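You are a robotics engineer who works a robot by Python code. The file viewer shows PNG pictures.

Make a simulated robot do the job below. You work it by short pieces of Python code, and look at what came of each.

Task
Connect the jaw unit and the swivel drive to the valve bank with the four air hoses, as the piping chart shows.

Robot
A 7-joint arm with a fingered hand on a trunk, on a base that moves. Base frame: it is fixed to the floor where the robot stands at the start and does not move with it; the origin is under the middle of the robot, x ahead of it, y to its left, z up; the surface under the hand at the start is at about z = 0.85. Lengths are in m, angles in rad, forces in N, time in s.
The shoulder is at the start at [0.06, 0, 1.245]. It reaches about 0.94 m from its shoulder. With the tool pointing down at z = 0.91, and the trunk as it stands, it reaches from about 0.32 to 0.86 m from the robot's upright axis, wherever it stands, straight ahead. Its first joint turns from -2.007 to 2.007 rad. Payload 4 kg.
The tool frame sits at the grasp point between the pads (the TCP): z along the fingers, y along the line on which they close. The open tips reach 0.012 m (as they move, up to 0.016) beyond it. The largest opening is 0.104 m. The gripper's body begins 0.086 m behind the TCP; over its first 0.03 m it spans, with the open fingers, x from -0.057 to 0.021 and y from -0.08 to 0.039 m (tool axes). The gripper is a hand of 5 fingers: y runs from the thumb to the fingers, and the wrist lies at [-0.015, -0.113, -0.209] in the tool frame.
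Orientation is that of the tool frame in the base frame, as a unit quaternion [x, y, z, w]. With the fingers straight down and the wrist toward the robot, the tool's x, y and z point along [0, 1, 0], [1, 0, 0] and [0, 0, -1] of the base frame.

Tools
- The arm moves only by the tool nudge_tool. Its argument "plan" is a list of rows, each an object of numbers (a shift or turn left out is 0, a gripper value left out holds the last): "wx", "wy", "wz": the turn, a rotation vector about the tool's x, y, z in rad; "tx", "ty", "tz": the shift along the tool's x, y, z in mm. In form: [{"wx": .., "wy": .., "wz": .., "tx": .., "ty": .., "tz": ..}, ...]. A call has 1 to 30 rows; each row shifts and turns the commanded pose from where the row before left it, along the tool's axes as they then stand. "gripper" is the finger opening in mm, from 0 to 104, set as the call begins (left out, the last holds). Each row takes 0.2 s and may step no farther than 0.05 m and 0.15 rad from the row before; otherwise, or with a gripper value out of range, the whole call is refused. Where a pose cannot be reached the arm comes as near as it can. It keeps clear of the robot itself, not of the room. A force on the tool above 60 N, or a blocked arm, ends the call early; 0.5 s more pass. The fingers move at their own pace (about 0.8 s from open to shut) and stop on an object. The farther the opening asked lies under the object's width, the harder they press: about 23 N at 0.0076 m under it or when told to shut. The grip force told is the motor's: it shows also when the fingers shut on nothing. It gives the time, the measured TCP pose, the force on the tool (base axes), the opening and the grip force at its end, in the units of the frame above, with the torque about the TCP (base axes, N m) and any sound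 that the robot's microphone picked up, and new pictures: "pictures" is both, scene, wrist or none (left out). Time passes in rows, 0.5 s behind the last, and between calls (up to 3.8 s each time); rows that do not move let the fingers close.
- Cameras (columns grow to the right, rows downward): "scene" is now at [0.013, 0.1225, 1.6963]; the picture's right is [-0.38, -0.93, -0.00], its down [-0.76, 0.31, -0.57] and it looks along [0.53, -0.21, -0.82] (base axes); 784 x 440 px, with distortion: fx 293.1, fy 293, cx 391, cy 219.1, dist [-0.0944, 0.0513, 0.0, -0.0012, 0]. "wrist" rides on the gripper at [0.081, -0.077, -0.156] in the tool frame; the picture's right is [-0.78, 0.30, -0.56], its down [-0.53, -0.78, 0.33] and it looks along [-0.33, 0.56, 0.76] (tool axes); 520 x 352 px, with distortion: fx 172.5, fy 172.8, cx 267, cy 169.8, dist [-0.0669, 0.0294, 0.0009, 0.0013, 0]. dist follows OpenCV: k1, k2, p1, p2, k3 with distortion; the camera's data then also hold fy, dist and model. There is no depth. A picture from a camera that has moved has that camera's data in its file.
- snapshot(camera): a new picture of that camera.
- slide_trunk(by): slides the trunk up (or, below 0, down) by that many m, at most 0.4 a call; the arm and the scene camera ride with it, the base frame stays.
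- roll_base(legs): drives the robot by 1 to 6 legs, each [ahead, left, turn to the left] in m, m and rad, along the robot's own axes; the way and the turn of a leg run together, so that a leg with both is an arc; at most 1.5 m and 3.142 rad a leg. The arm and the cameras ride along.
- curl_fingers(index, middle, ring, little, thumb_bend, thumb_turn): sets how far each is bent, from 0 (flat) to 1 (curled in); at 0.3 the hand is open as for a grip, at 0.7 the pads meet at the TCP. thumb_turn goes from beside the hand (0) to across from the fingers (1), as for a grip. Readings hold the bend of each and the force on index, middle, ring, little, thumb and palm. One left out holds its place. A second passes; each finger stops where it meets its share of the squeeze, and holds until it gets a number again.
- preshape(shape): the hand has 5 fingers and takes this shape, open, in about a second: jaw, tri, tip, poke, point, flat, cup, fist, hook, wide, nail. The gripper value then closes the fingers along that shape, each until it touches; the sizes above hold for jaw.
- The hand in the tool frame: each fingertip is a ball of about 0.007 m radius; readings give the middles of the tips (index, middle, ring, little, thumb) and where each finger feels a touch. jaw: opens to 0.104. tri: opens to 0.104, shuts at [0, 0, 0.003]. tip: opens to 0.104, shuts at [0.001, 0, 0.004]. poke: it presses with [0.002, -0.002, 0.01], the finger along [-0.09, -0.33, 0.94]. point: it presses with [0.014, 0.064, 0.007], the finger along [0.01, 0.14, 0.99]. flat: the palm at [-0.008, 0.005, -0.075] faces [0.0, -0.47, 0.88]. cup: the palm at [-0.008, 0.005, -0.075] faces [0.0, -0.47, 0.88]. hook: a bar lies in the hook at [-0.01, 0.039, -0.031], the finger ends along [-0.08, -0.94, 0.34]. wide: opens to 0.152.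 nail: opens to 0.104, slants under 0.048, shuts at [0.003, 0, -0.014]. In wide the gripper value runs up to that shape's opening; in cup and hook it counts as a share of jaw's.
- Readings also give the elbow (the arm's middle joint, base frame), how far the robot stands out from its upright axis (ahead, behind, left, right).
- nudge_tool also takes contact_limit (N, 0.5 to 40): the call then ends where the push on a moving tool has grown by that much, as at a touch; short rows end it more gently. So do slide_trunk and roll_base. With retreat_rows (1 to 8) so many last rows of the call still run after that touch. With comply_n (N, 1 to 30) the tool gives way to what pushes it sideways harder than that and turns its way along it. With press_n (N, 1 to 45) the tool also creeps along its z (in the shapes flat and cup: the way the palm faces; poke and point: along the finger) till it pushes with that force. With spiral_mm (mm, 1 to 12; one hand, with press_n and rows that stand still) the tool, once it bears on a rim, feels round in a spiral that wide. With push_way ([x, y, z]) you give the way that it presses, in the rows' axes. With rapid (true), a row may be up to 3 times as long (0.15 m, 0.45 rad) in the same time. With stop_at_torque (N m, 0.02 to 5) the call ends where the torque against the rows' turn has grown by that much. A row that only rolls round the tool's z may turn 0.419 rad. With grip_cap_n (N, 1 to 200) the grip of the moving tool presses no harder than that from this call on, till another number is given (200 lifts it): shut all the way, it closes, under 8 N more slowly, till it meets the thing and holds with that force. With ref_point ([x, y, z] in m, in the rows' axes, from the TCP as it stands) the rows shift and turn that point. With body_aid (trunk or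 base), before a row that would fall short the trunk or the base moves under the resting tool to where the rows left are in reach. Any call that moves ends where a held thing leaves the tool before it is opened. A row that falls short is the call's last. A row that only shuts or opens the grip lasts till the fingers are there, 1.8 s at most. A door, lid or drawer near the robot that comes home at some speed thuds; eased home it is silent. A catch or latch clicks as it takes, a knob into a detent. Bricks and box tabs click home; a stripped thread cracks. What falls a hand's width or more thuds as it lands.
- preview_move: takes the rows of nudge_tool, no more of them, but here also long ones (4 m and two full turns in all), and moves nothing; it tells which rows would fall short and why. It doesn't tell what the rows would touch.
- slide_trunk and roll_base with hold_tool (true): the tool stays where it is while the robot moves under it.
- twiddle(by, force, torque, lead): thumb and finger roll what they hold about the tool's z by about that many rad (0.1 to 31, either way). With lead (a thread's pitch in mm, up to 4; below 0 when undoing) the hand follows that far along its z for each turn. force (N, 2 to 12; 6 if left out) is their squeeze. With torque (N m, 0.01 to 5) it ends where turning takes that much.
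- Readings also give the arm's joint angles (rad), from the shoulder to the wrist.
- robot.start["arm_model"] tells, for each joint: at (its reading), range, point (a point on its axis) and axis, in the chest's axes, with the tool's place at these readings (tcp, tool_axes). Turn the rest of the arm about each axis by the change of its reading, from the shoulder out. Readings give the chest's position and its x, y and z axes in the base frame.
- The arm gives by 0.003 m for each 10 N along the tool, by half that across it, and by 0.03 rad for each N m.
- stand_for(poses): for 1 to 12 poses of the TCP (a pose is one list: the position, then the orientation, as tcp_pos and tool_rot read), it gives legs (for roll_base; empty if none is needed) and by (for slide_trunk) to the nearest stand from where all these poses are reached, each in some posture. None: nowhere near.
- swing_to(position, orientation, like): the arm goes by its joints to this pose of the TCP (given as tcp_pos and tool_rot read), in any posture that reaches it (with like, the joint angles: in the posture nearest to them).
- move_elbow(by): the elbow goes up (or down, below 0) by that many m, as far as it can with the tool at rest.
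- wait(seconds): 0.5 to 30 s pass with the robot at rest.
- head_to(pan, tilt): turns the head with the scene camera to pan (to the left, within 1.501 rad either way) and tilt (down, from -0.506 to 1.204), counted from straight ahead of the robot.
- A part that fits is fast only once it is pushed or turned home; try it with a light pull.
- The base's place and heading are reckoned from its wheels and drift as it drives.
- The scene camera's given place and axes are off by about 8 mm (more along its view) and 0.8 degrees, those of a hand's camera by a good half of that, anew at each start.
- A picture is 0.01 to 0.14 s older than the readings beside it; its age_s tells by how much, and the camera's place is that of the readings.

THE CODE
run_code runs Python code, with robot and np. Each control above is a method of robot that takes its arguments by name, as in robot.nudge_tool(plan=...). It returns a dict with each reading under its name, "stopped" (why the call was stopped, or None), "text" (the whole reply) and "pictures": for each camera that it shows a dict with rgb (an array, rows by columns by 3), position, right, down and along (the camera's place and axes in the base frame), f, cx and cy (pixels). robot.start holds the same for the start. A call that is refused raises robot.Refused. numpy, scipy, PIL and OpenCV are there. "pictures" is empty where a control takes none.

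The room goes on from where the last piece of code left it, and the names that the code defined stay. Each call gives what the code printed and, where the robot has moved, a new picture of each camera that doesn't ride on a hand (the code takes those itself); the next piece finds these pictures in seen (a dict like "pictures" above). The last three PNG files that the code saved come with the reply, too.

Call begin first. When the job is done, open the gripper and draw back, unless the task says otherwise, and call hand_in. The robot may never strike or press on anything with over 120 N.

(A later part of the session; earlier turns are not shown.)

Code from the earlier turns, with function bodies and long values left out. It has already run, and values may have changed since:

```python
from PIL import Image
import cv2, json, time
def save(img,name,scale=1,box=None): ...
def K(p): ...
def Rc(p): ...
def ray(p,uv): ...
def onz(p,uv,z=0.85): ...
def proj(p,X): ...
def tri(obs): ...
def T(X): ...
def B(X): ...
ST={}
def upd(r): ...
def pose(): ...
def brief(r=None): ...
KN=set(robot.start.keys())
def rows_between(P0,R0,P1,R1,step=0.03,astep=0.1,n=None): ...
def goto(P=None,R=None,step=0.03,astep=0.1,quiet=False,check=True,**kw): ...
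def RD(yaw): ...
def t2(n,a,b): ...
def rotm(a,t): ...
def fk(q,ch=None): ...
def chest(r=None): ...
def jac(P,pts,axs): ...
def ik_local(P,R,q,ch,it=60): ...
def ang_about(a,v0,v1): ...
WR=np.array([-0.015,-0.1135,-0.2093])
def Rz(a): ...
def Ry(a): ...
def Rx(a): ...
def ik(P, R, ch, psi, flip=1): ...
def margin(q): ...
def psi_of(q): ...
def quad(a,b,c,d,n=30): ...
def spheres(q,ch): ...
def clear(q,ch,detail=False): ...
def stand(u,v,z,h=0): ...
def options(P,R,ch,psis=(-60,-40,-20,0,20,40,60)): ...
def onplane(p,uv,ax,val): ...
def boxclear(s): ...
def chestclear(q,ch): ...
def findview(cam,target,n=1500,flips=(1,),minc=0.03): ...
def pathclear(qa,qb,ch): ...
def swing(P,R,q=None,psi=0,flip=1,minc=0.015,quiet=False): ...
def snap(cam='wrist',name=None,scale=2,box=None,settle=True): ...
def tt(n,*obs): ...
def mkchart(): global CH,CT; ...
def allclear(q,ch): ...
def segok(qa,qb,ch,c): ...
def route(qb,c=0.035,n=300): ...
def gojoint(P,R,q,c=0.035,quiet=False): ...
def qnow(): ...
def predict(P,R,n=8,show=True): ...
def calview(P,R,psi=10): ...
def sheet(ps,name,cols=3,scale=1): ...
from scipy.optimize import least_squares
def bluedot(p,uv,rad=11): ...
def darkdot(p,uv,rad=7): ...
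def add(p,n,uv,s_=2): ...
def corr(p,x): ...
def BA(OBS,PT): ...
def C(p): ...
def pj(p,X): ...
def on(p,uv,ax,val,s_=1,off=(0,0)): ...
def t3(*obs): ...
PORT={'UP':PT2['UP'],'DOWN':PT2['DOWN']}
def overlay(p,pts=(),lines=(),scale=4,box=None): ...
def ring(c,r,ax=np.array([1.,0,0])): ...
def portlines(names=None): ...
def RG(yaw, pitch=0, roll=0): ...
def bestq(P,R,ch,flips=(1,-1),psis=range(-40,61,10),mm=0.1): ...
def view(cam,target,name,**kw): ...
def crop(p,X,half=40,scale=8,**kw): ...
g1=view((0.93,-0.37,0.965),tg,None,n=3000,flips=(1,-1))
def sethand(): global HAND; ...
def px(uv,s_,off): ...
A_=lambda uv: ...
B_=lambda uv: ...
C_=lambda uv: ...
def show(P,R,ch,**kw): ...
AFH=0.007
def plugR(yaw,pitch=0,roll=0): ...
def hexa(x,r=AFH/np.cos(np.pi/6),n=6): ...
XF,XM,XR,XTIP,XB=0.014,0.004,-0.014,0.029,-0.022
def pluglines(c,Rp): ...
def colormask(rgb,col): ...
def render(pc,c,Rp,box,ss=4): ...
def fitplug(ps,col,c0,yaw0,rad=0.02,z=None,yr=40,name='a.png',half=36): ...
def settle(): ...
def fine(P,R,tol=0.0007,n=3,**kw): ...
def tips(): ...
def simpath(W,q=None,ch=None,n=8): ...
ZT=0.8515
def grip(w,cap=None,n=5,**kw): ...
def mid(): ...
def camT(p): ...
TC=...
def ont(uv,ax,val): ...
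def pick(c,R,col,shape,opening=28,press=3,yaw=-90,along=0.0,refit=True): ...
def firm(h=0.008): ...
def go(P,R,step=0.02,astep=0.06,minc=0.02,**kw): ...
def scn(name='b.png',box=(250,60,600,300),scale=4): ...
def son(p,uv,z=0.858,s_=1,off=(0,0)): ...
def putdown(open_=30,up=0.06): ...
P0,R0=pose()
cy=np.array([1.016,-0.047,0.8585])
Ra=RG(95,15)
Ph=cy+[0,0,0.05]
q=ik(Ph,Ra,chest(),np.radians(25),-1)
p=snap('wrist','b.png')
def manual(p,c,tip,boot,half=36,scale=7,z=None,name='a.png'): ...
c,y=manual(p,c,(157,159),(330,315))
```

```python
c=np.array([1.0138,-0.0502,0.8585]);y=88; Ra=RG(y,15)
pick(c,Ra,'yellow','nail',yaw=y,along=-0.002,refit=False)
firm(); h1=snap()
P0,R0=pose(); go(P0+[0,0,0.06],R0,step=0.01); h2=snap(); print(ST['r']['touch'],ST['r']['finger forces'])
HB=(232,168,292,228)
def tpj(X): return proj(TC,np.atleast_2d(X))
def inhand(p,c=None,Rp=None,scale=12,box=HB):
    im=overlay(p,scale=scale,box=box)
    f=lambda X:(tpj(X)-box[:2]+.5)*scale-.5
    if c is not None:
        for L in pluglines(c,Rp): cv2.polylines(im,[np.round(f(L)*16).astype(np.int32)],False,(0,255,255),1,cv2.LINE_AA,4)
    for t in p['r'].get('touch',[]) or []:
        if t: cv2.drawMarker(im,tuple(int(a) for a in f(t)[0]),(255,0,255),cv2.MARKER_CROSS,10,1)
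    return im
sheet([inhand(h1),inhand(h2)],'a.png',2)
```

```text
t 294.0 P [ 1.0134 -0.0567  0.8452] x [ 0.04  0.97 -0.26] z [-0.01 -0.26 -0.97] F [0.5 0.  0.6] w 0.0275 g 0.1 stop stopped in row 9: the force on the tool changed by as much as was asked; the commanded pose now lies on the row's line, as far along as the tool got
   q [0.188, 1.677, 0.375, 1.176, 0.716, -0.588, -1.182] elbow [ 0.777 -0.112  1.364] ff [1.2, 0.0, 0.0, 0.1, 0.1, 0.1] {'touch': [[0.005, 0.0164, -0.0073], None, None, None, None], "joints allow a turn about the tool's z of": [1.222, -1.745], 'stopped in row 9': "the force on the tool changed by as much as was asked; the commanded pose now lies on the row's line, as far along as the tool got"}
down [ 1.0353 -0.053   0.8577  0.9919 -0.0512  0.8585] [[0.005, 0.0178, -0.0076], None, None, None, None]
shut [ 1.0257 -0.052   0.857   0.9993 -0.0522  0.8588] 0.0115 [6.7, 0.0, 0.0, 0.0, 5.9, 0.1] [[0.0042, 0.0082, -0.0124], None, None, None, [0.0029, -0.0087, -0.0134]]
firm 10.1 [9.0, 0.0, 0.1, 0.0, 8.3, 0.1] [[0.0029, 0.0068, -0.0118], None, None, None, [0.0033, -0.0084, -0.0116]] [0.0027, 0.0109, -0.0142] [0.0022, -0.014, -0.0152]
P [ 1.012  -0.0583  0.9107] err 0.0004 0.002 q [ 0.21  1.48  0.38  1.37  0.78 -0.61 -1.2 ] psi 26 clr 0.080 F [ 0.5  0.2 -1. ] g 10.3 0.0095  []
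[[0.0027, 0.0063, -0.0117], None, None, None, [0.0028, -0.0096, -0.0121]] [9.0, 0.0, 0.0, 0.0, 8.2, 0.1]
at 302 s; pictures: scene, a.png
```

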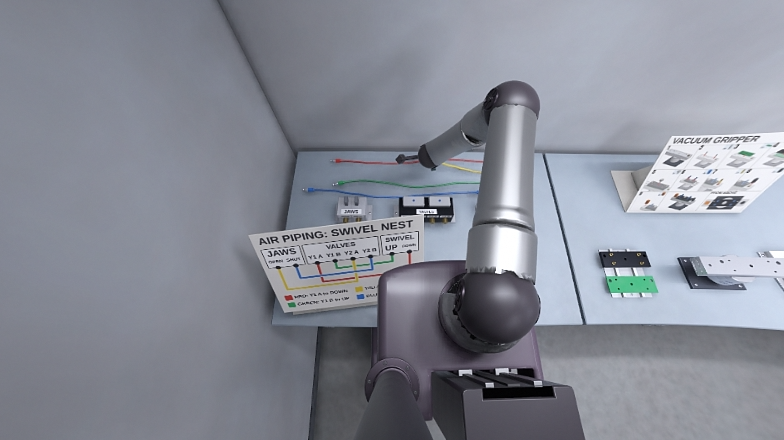

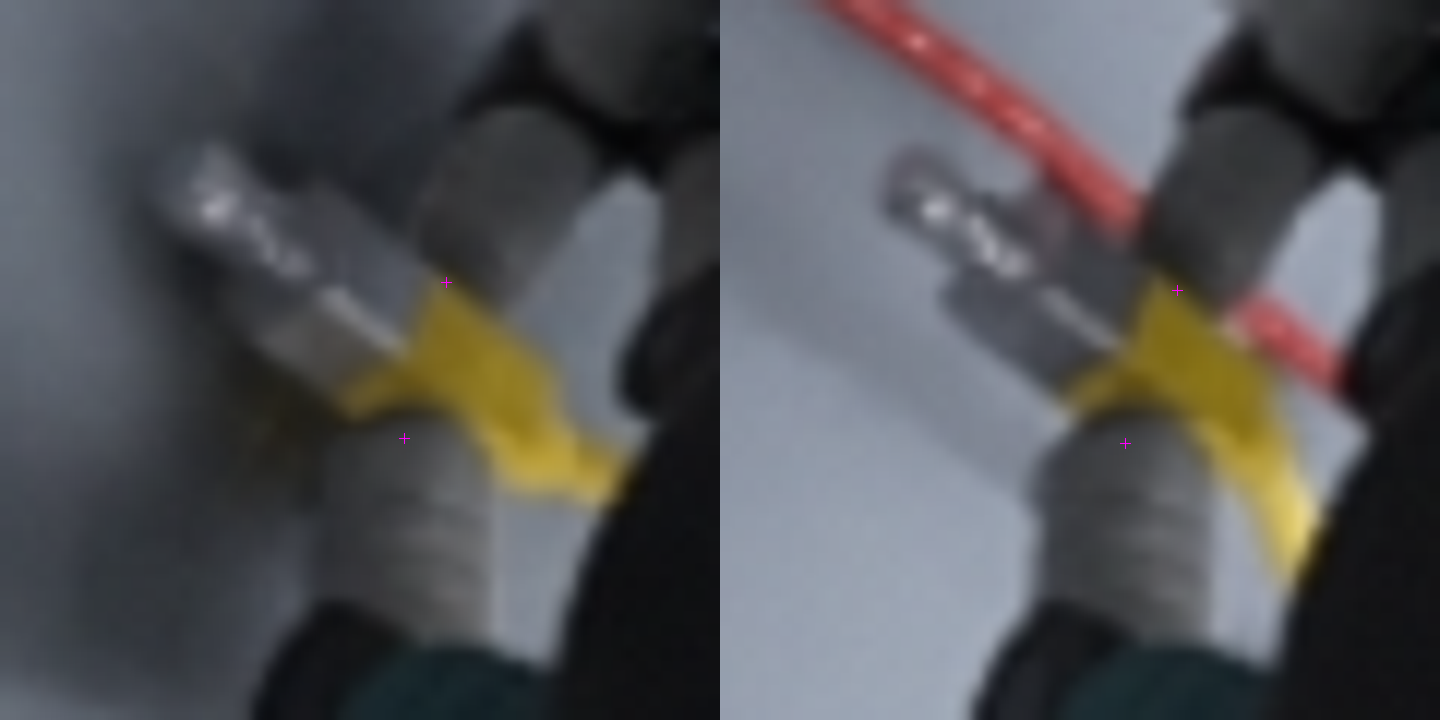

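```python
def Rplug_tool(pitch,yaw,roll=0):
    # plug frame (x tip, z up) in tool axes; pitch = the hand's lean toward the tip
    return Ry(np.radians(pitch))@Rz(np.radians(yaw))@Rx(np.radians(180+roll))
print(RG(0,15)@Rplug_tool(15,0))
def fithand(p,tip,pitch=None,yaw=None,g=None,box=HB,scale=12,L=None):
    t=p['r']['touch']; g=(np.array(t[0])+t[4])/2 if g is None else np.array(g)
    uv=px(tip,scale,box[:2])
    def mk(x):
        pi,ya=(pitch,x[0]) if pitch is not None else (x[0],yaw)
        Rp=Rplug_tool(pi,ya); return g+Rp[:,0]*x[1],Rp,pi,ya
    s=least_squares(lambda x:(lambda c,Rp,*_:tpj(c+Rp[:,0]*(XTIP-0.003))[0]-uv)(*mk(x)),[0 if pitch is not None else 15,0.002],x_scale=[1,0.001])
    c,Rp,pi,ya=mk(s.x); print('g',g,'pitch %.1f yaw %.1f  centre ahead of grip %.4f'%(pi,ya,s.x[1]),'tip',c+Rp[:,0]*XTIP); return c,Rp,pi,ya
ct,Rp,pi_,ya_=fithand(h2,(200,187),pitch=15,g=(0.003,-0.0012,-0.012))
ct2,Rp2,_,_=fithand(h2,(200,187),yaw=0,g=(0.003,-0.0012,-0.012))
sheet([inhand(h2,ct,Rp),inhand(h2,ct2,Rp2)],'a.png',2)
```

```text
[[ 1.  0.  0.]
 [ 0.  1.  0.]
 [ 0. -0.  1.]]
g [ 0.003  -0.0012 -0.012 ] pitch 15.0 yaw -4.3  centre ahead of grip 0.0039 tip [ 0.0347 -0.0036 -0.0205]
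g [ 0.003  -0.0012 -0.012 ] pitch 7.7 yaw 0.0  centre ahead of grip 0.0018 tip [ 0.0335 -0.0012 -0.0161]
at 302 s; pictures: a.png
```

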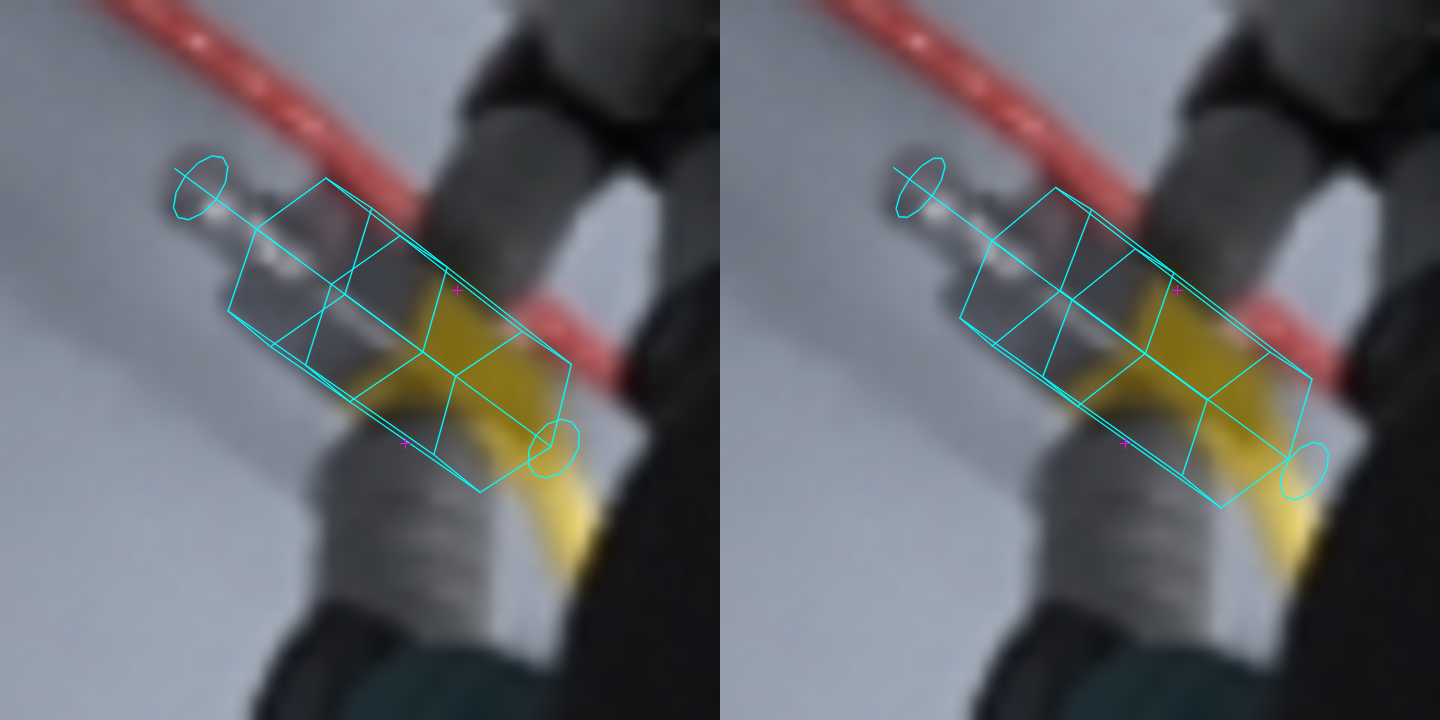

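```python
HP=dict(c=ct,Rp=Rp,pitch=pi_,yaw=ya_)
def inspose(port,gap,roll,hp=None,dv=0,dz=0):
    hp=hp or HP; R=plugR(-0.3,0,roll)@hp['Rp'].T; tip=hp['c']+hp['Rp'][:,0]*XTIP
    return PORT[port]+[-gap,dv,dz]-R@tip,R
Pi,Ri=inspose('OPEN',0.012,15); print(Pi,Ri@WR,RG(0,15,15)@WR)
W=[((0.97,-0.08,1.10),RG(80,15)),((0.93,-0.08,1.28),RG(65,15)),((0.82,-0.03,1.28),RG(35,15,5)),((0.79,0.12,1.15),RG(10,15,12)),((0.78,0.24,1.03),Ri),(Pi+[0,0,0.07],Ri),(Pi,Ri)]
simpath(W)
```

```text
[0.7316 0.2638 0.8759] [0.0483 0.0529 0.2276] [0.0397 0.0563 0.2284]
[ 0.97 -0.08  1.1 ] clear 0.086 chest 0.129 margin 0.86 |q6|min 0.62 [ 0.28  0.95  0.43  1.79  1.16 -0.63 -1.34] psi 20 (23, 37)
[ 0.93 -0.08  1.28] clear 0.126 chest 0.203 margin 0.78 |q6|min 0.64 [ 0.35  0.5   0.59  1.86  1.87 -0.83 -1.75] psi 16 (31, 37)
[ 0.82 -0.03  1.28] clear 0.159 chest 0.246 margin 0.66 |q6|min 0.88 [ 0.22  0.41  0.64  1.96  2.21 -1.18 -1.36] psi 14 (36, 24)
[0.79 0.12 1.15] clear 0.076 chest 0.209 margin 0.50 |q6|min 1.21 [-0.11  0.85  0.6   1.74  2.36 -1.24 -0.73] psi 25 (29, 24)
[0.78 0.24 1.03] clear 0.075 chest 0.151 margin 0.42 |q6|min 1.20 [-0.35  1.24  0.56  1.39  2.44 -1.2  -0.46] psi 31 (27, 23)
[0.7316 0.2638 0.9459] clear 0.083 chest 0.117 margin 0.43 |q6|min 1.07 [-0.46  1.42  0.52  1.34  2.4  -1.07 -0.35] psi 33 (21, 23)
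[0.7316 0.2638 0.8759] clear 0.068 chest 0.086 margin 0.47 |q6|min 1.03 [-0.5   1.59  0.49  1.18  2.37 -1.03 -0.38] psi 33 (18, 23)
at 302 s; pictures: none, as the robot has not moved
```

```python
for P_,R_ in W[:3]: go(np.array(P_),R_,step=0.015)
scn('a.png',(280,60,620,320))
for P_,R_ in W[3:5]: go(np.array(P_),R_,step=0.012)
h3=snap('wrist','c.png'); scn('b.png',(280,100,620,320))
```

```text
P [ 0.9704 -0.0805  1.1007] err 0.0009 0.005 q [ 0.29  0.96  0.44  1.79  1.15 -0.64 -1.34] psi 21 clr 0.123 F [ 0.  -0.9  0.2] g 10.6 0.0095  []
P [ 0.9303 -0.0793  1.2807] err 0.0010 0.004 q [ 0.35  0.51  0.59  1.86  1.86 -0.84 -1.74] psi 16 clr 0.162 F [-0.1  0.8  0.5] g 10.3 0.0094  []
P [ 0.8196 -0.0275  1.2798] err 0.0026 0.005 q [ 0.21  0.43  0.64  1.95  2.2  -1.19 -1.34] psi 15 clr 0.159 F [-0.3  0.4 -0.6] g 10.6 0.0094  []
P [0.7909 0.1176 1.1506] err 0.0027 0.005 q [-0.11  0.86  0.6   1.74  2.35 -1.24 -0.73] psi 26 clr 0.077 F [ 0.2 -0.8 -0.4] g 9.7 0.0093  []
P [0.7792 0.2412 1.0303] err 0.0015 0.009 q [-0.34  1.26  0.58  1.38  2.42 -1.21 -0.44] psi 33 clr 0.105 F [ 0.8 -0.   0.2] g 10.4 0.0092  []
at 321 s; pictures: scene, a.png, c.png, b.png
```

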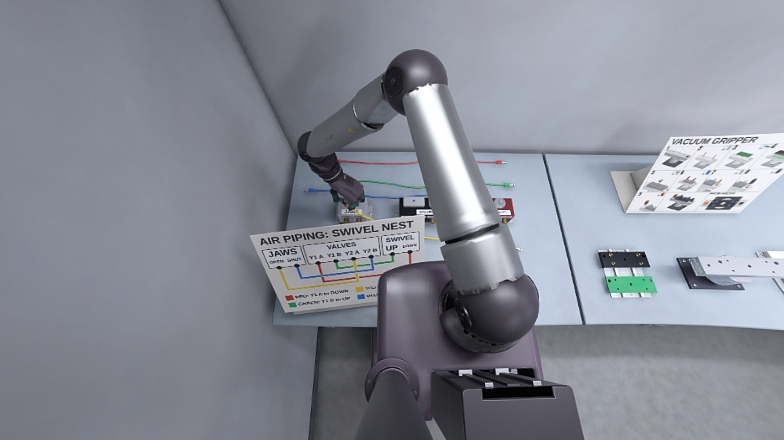

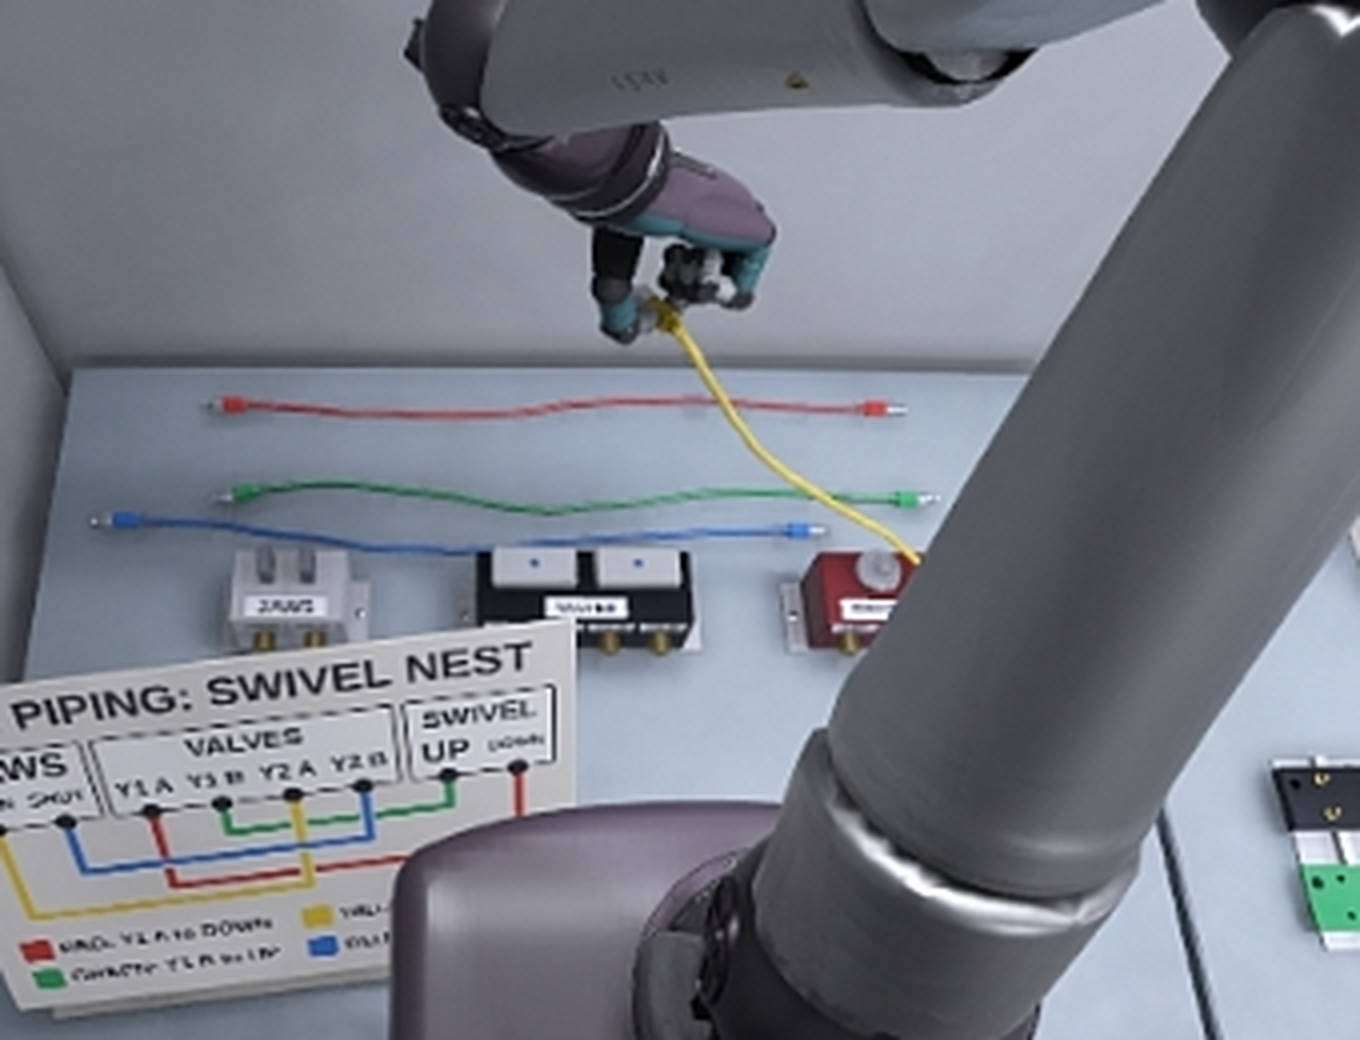

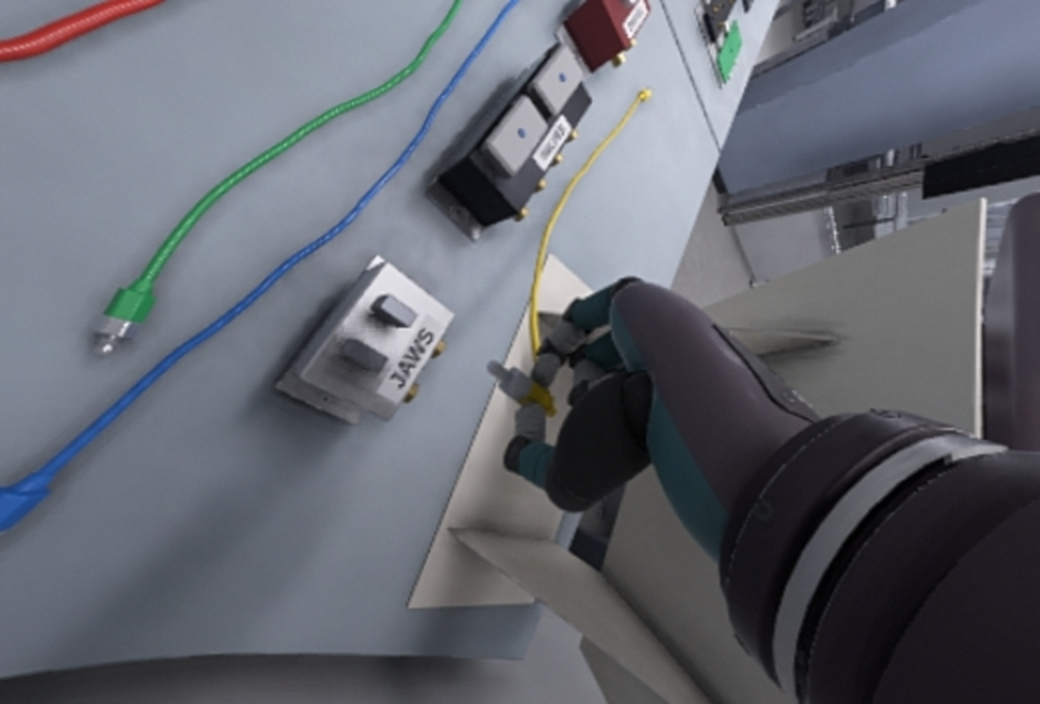

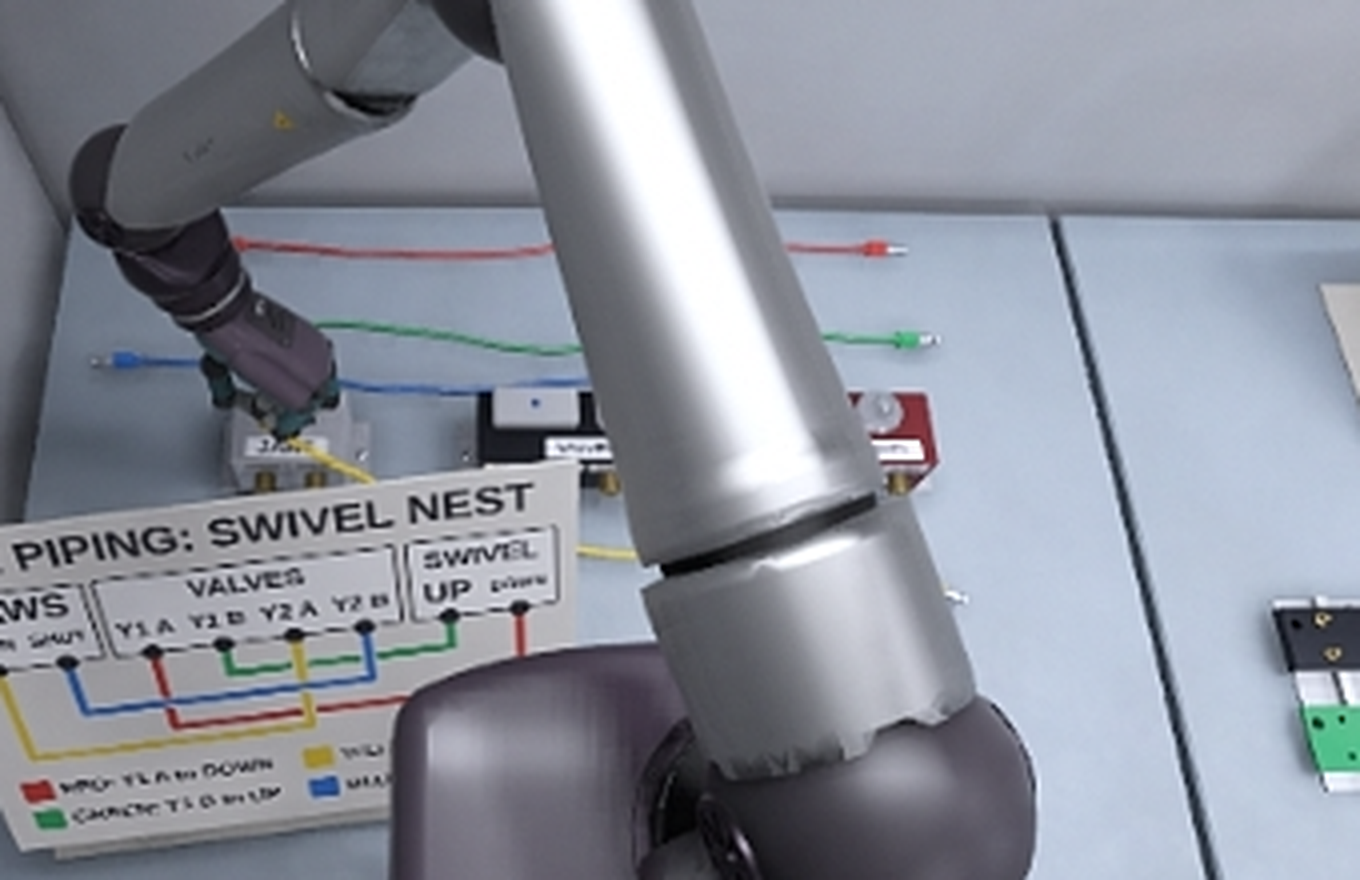

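```python
go(Pi+[0,0,0.07],Ri,step=0.01); go(Pi,Ri,step=0.005,contact_limit=5); fine(Pi,Ri,contact_limit=5); h4=snap(); brief()
HB2=(215,155,295,235)
def alignview(p,port,hp=None,box=HB2,scale=10):
    hp=hp or HP; c=p['P']+p['R']@hp['c']; Rp=p['R']@hp['Rp']
    L=portlines([port])+[np.array([PORT[port]+[-0.05,0,0],PORT[port]+[0.018,0,0]])]
    return np.hstack([overlay(p,scale=scale,box=box),overlay(p,scale=scale,box=box,lines=L+pluglines(c,Rp))])
save(alignview(h4,'OPEN'),'a.png'); save(h4['rgb'],'b.png',2)
```

```text
P [0.7332 0.2653 0.945 ] err 0.0023 0.008 q [-0.45  1.43  0.54  1.33  2.38 -1.08 -0.35] psi 34 clr 0.083 F [-0.  -1.2 -0.3] g 9.8 0.0092  []
P [0.7307 0.2628 0.8753] err 0.0015 0.005 q [-0.49  1.6   0.5   1.18  2.36 -1.03 -0.37] psi 34 clr 0.068 F [-0.2  0.6 -0.3] g 10.0 0.0092  []
t 330.7 P [0.7299 0.2633 0.8746] x [ 0.96 -0.01 -0.27] z [-0.26  0.28 -0.92] F [ 0.1 -0.3 -0.1] w 0.0091 g 10.3 stop None
   q [-0.487, 1.597, 0.504, 1.185, 2.358, -1.031, -0.374] elbow [0.743 0.117 1.391] ff [8.1, 0.0, 0.0, 0.0, 8.0, 0.0] {'mean force': [-0.24, -0.08, -0.14], 'touch': [[0.0039, 0.0068, -0.0124], None, None, None, [0.0052, -0.0086, -0.0119]]}
at 331 s; pictures: scene, a.png, b.png
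```

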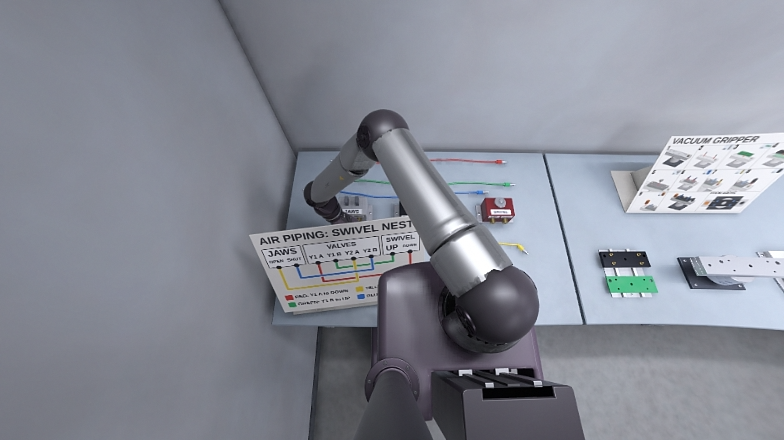

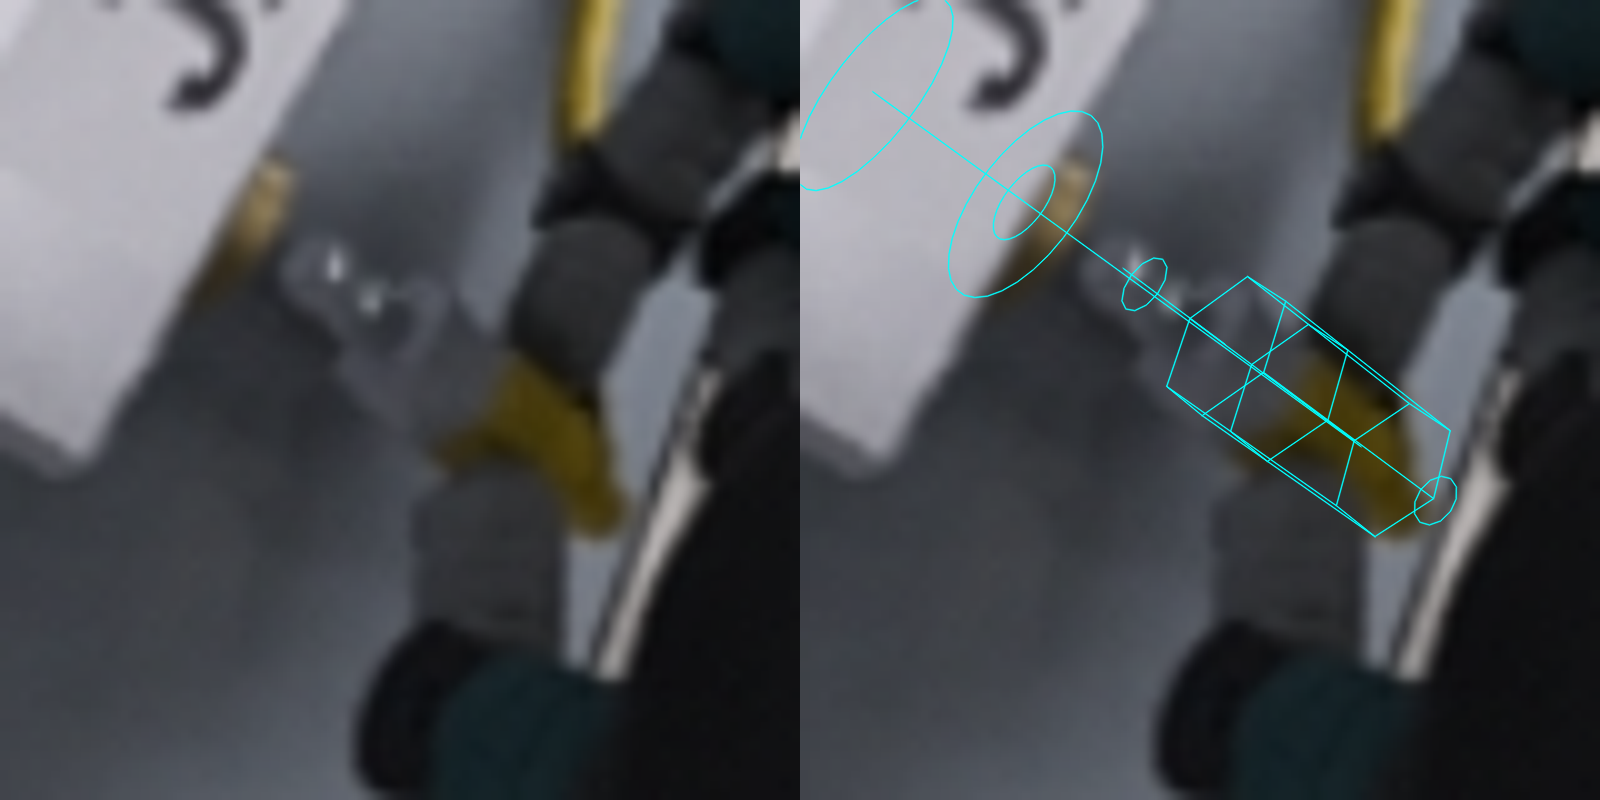

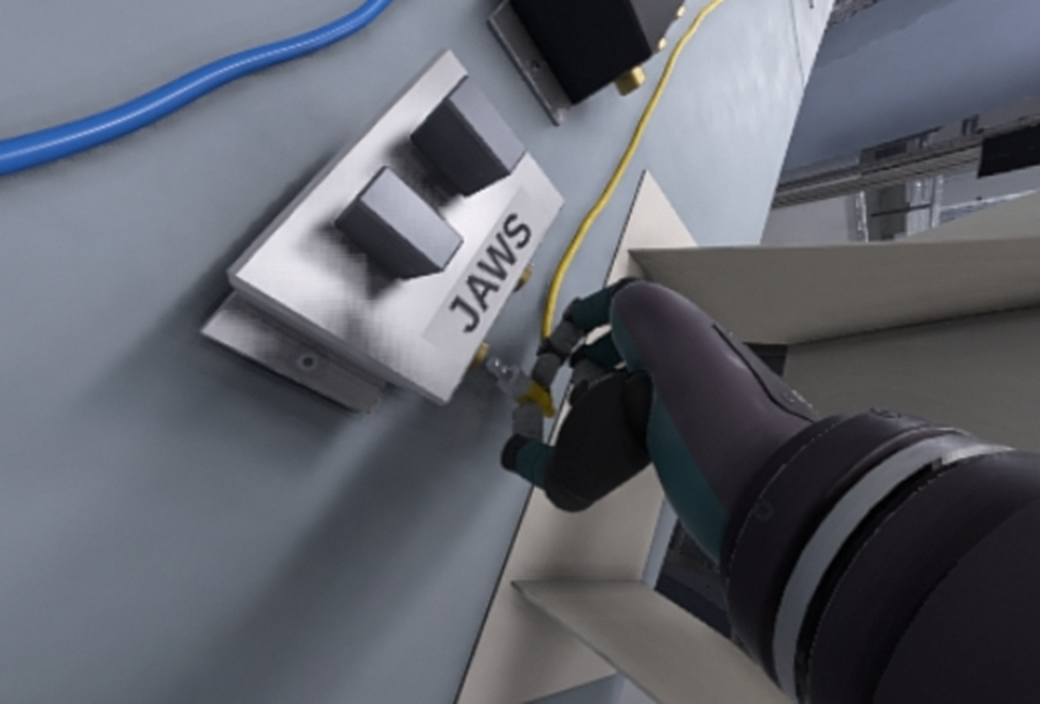

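```python
AX=plugR(-0.3)[:,0]
def shift(d,step=0.001,n=None,still=0,**kw):
    d=np.array(d,float); _,R0=pose(); n=n or max(1,int(np.ceil(np.linalg.norm(d)/step))); t=R0.T@d/n*1000
    rows=[dict(tx=float(t[0]),ty=float(t[1]),tz=float(t[2]))]*n+[{}]*still
    return upd(robot.nudge_tool(plan=rows,**kw))
def status(port,tag=''):
    r=ST['r'];P,R=pose(); tip=P+R@(HP['c']+HP['Rp'][:,0]*XTIP)
    print(tag,'tip-port mm',((tip-PORT[port])*1000).round(1),'F',T(r.get('mean force',r['ft_force'])).round(1),'g',r['grasp_force'],r['gripper_width'],r['finger forces'][::4],(r['stopped'] or '')[:60],{k:r[k] for k in r if k not in KN and not k.startswith('stopped') and k not in('mean force',"joints allow a turn about the tool's z of")})
status('OPEN')
r=shift(AX*0.03,step=0.0012,contact_limit=4); status('OPEN'); settle(); status('OPEN')
h5=snap(settle=False); sheet([overlay(p,scale=10,box=HB2) for p in (h4,h5)],'a.png',2)
```

```text
tip-port mm [-13.7  -0.8  -1.5] F [-0.2 -0.2 -0.1] g 10.3 0.0091 [8.1, 8.0]  {'touch': [[0.0039, 0.0068, -0.0124], None, None, None, [0.0052, -0.0086, -0.0119]]}
 tip-port mm [ 1.5  0.  -0.6] F [0.9 0.4 0.1] g 19.1 0.0071 [18.2, 17.7] stopped in row 14: the force on the tool changed by as much  {'touch': [[0.0027, 0.0043, -0.0096], None, None, None, [0.001, -0.0093, -0.01]]}
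 tip-port mm [ 1.1  0.2 -0.5] F [-0.4 -0.1 -0.2] g 10.2 0.0066 [12.0, 11.5]  {'touch': [[0.0031, 0.0049, -0.0089], None, None, None, [0.0003, -0.0084, -0.01]]}
at 335 s; pictures: scene, a.png
```

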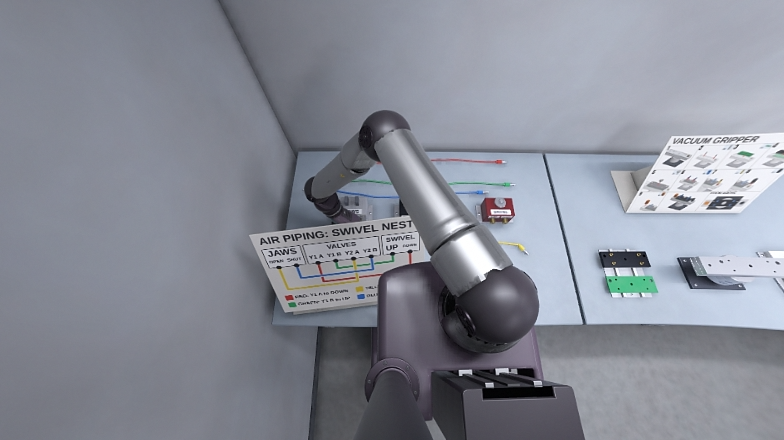

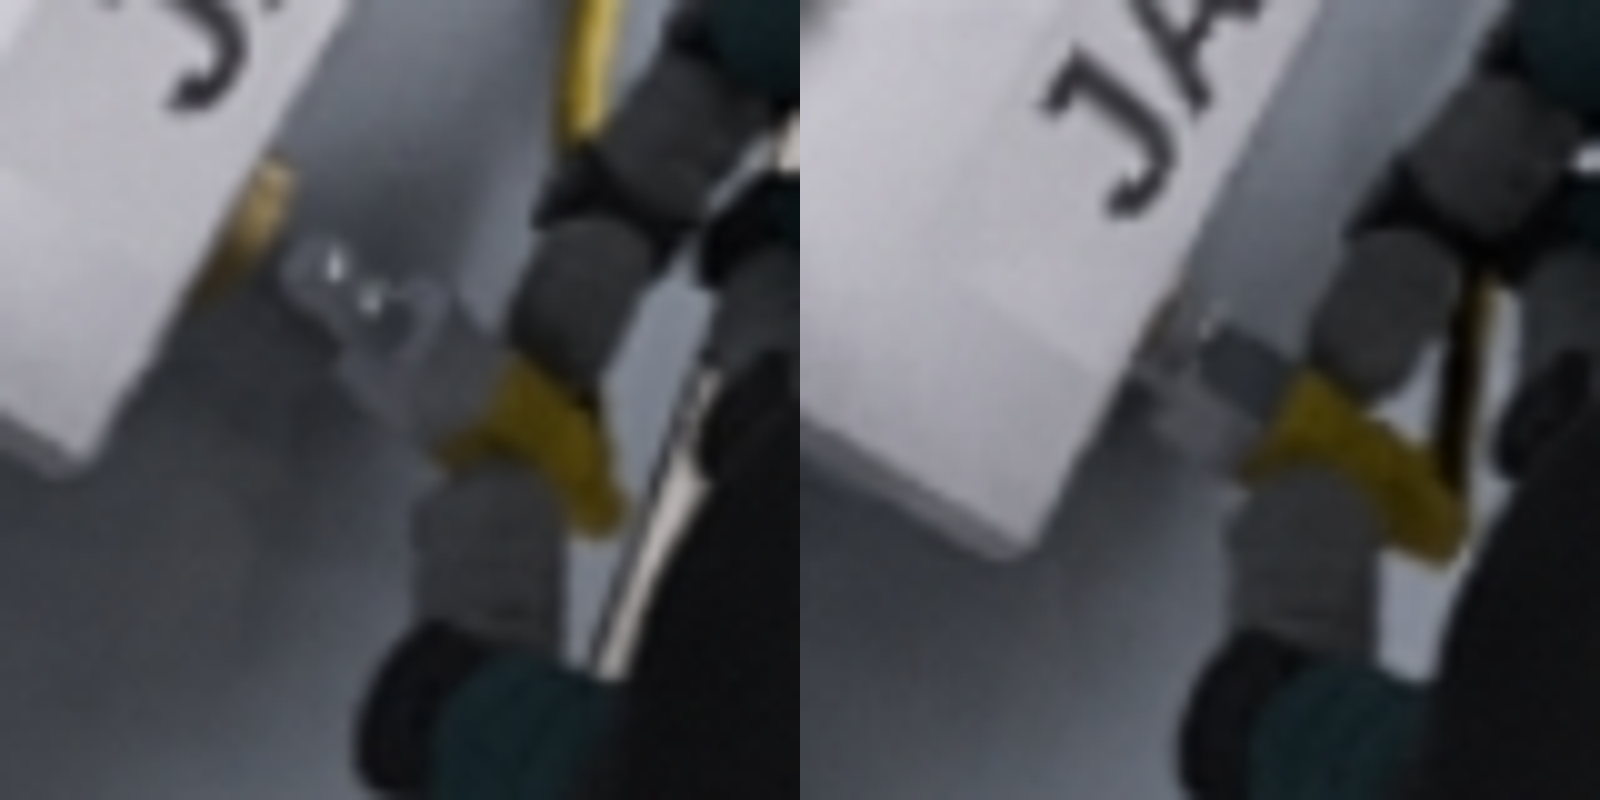

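```python
r=shift(-AX*0.02,step=0.002); settle(); status('OPEN'); h6=snap(settle=False)
sheet([inhand(h4,ct,Rp),inhand(h6,ct,Rp)],'a.png',2)
def enh(p,box=HB,scale=12,g=2.0):
    c=p['rgb'][box[1]:box[3],box[0]:box[2]].astype(float); lo,hi=np.percentile(c,1),np.percentile(c,97); c=np.clip((c-lo)/(hi-lo),0,1)*255
    return np.array(Image.fromarray(c.astype(np.uint8)).resize((c.shape[1]*scale,c.shape[0]*scale),Image.BICUBIC))
sheet([enh(h4),enh(h6)],'b.png',2)
```

```text
tip-port mm [-19.3   0.6  -1.3] F [-0.2  0.3 -0.2] g 10.2 0.0066 [11.4, 11.2]  {'touch': [[0.0041, 0.0049, -0.0092], None, None, None, [0.0036, -0.0086, -0.0096]]}
at 337 s; pictures: scene, a.png, b.png
```

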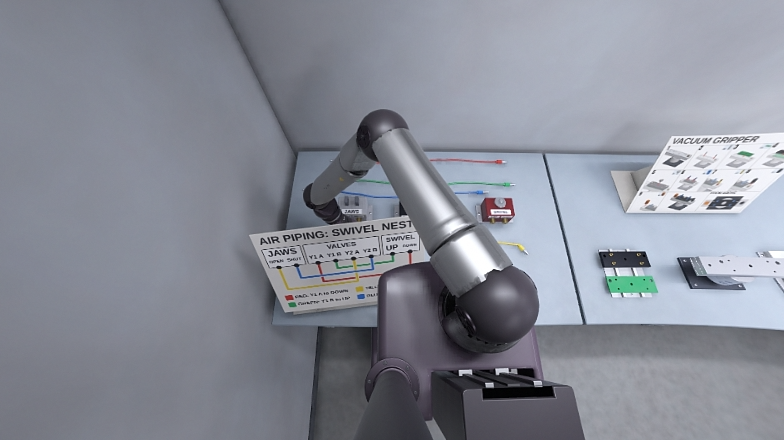

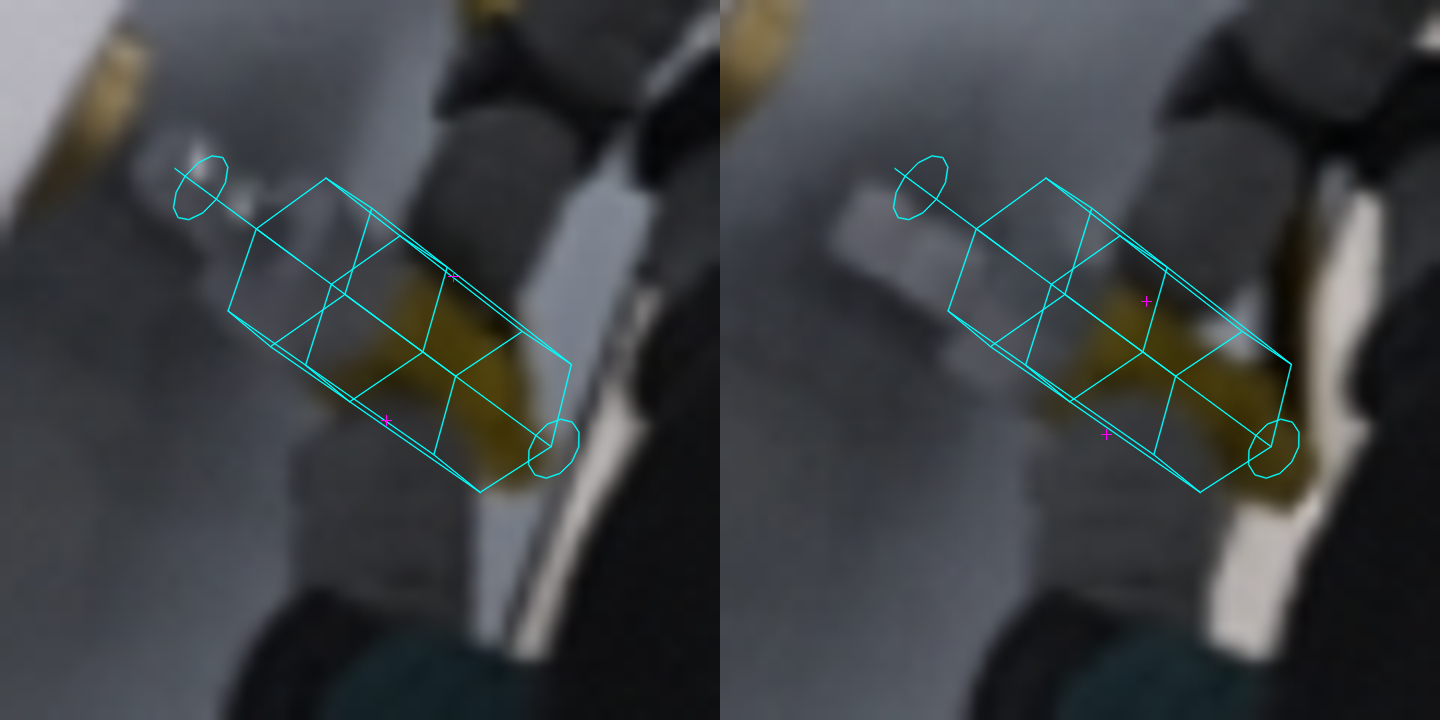

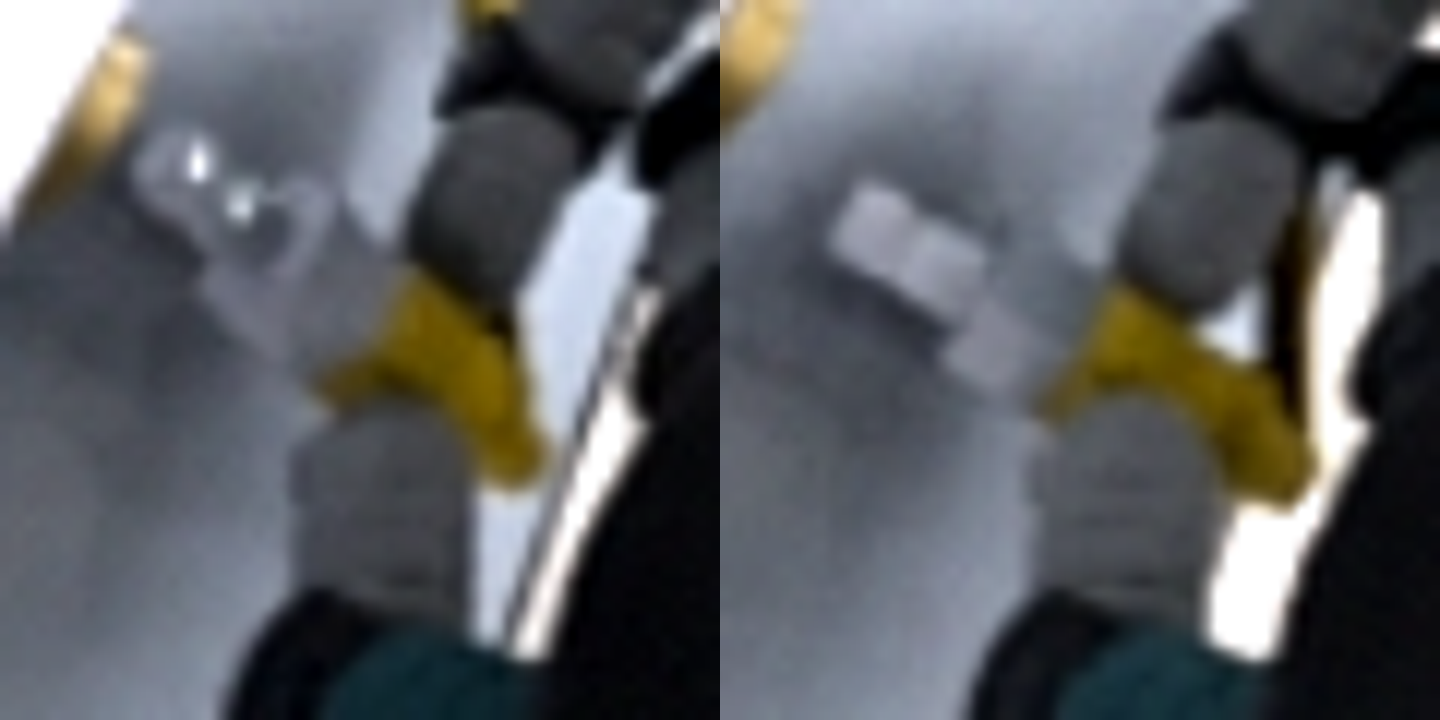

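```python
# PnP on the hex corners in g1, with unknown part lengths
pc=C(g1); r_=AFH/np.cos(np.pi/6)
pts={('f',0):(428,132),('m',0):(675,174),('r',0):(1003,222),('f',1):(490,270),('m',1):(715,295),('r',1):(1040,328),('f',2):(535,425),('m',2):(745,430),('r',2):(1055,440),('m',3):(738,463),('r',3):(1028,472)}
def model(x):
    c=x[:3];Rp=plugR(x[3],x[4],x[5]);X={'f':0.014,'m':0.014-x[6],'r':0.014-x[7]}
    return c,Rp,np.array([c+Rp@[X[a],-r_*np.cos(k*np.pi/3),r_*np.sin(k*np.pi/3)] for a,k in pts])
uvs=np.array([px(v,8,(45,25)) for v in pts.values()])
s=least_squares(lambda x:np.r_[(pj(g1,model(x)[2])-uvs).ravel(),x[4]/3,x[5]/3],[0.955,-0.353,0.857,-90,0,0,0.01,0.028],x_scale=[.001]*3+[1]*3+[.001]*2); print(s.x,np.abs(s.fun).max())
c_,Rp_,_=model(s.x)
L=[c_+np.vstack([hexa(x,r,24),hexa(x,r,24)[:1]])@Rp_.T for x,r in [(0.014,0.0033),(0.021,0.0033),(0.027,0.0033),(0.029,0.0023),(-0.0145,0.0047),(-0.022,0.003)]]
save(overlay(g1,scale=10,box=(45,25,205,105),lines=L),'a.png')
```

```text
[  0.956   -0.3537   0.8538 -90.4897  -0.0556  -1.7106   0.0103   0.0286] 0.9305036588161073
at 337 s; pictures: a.png
```

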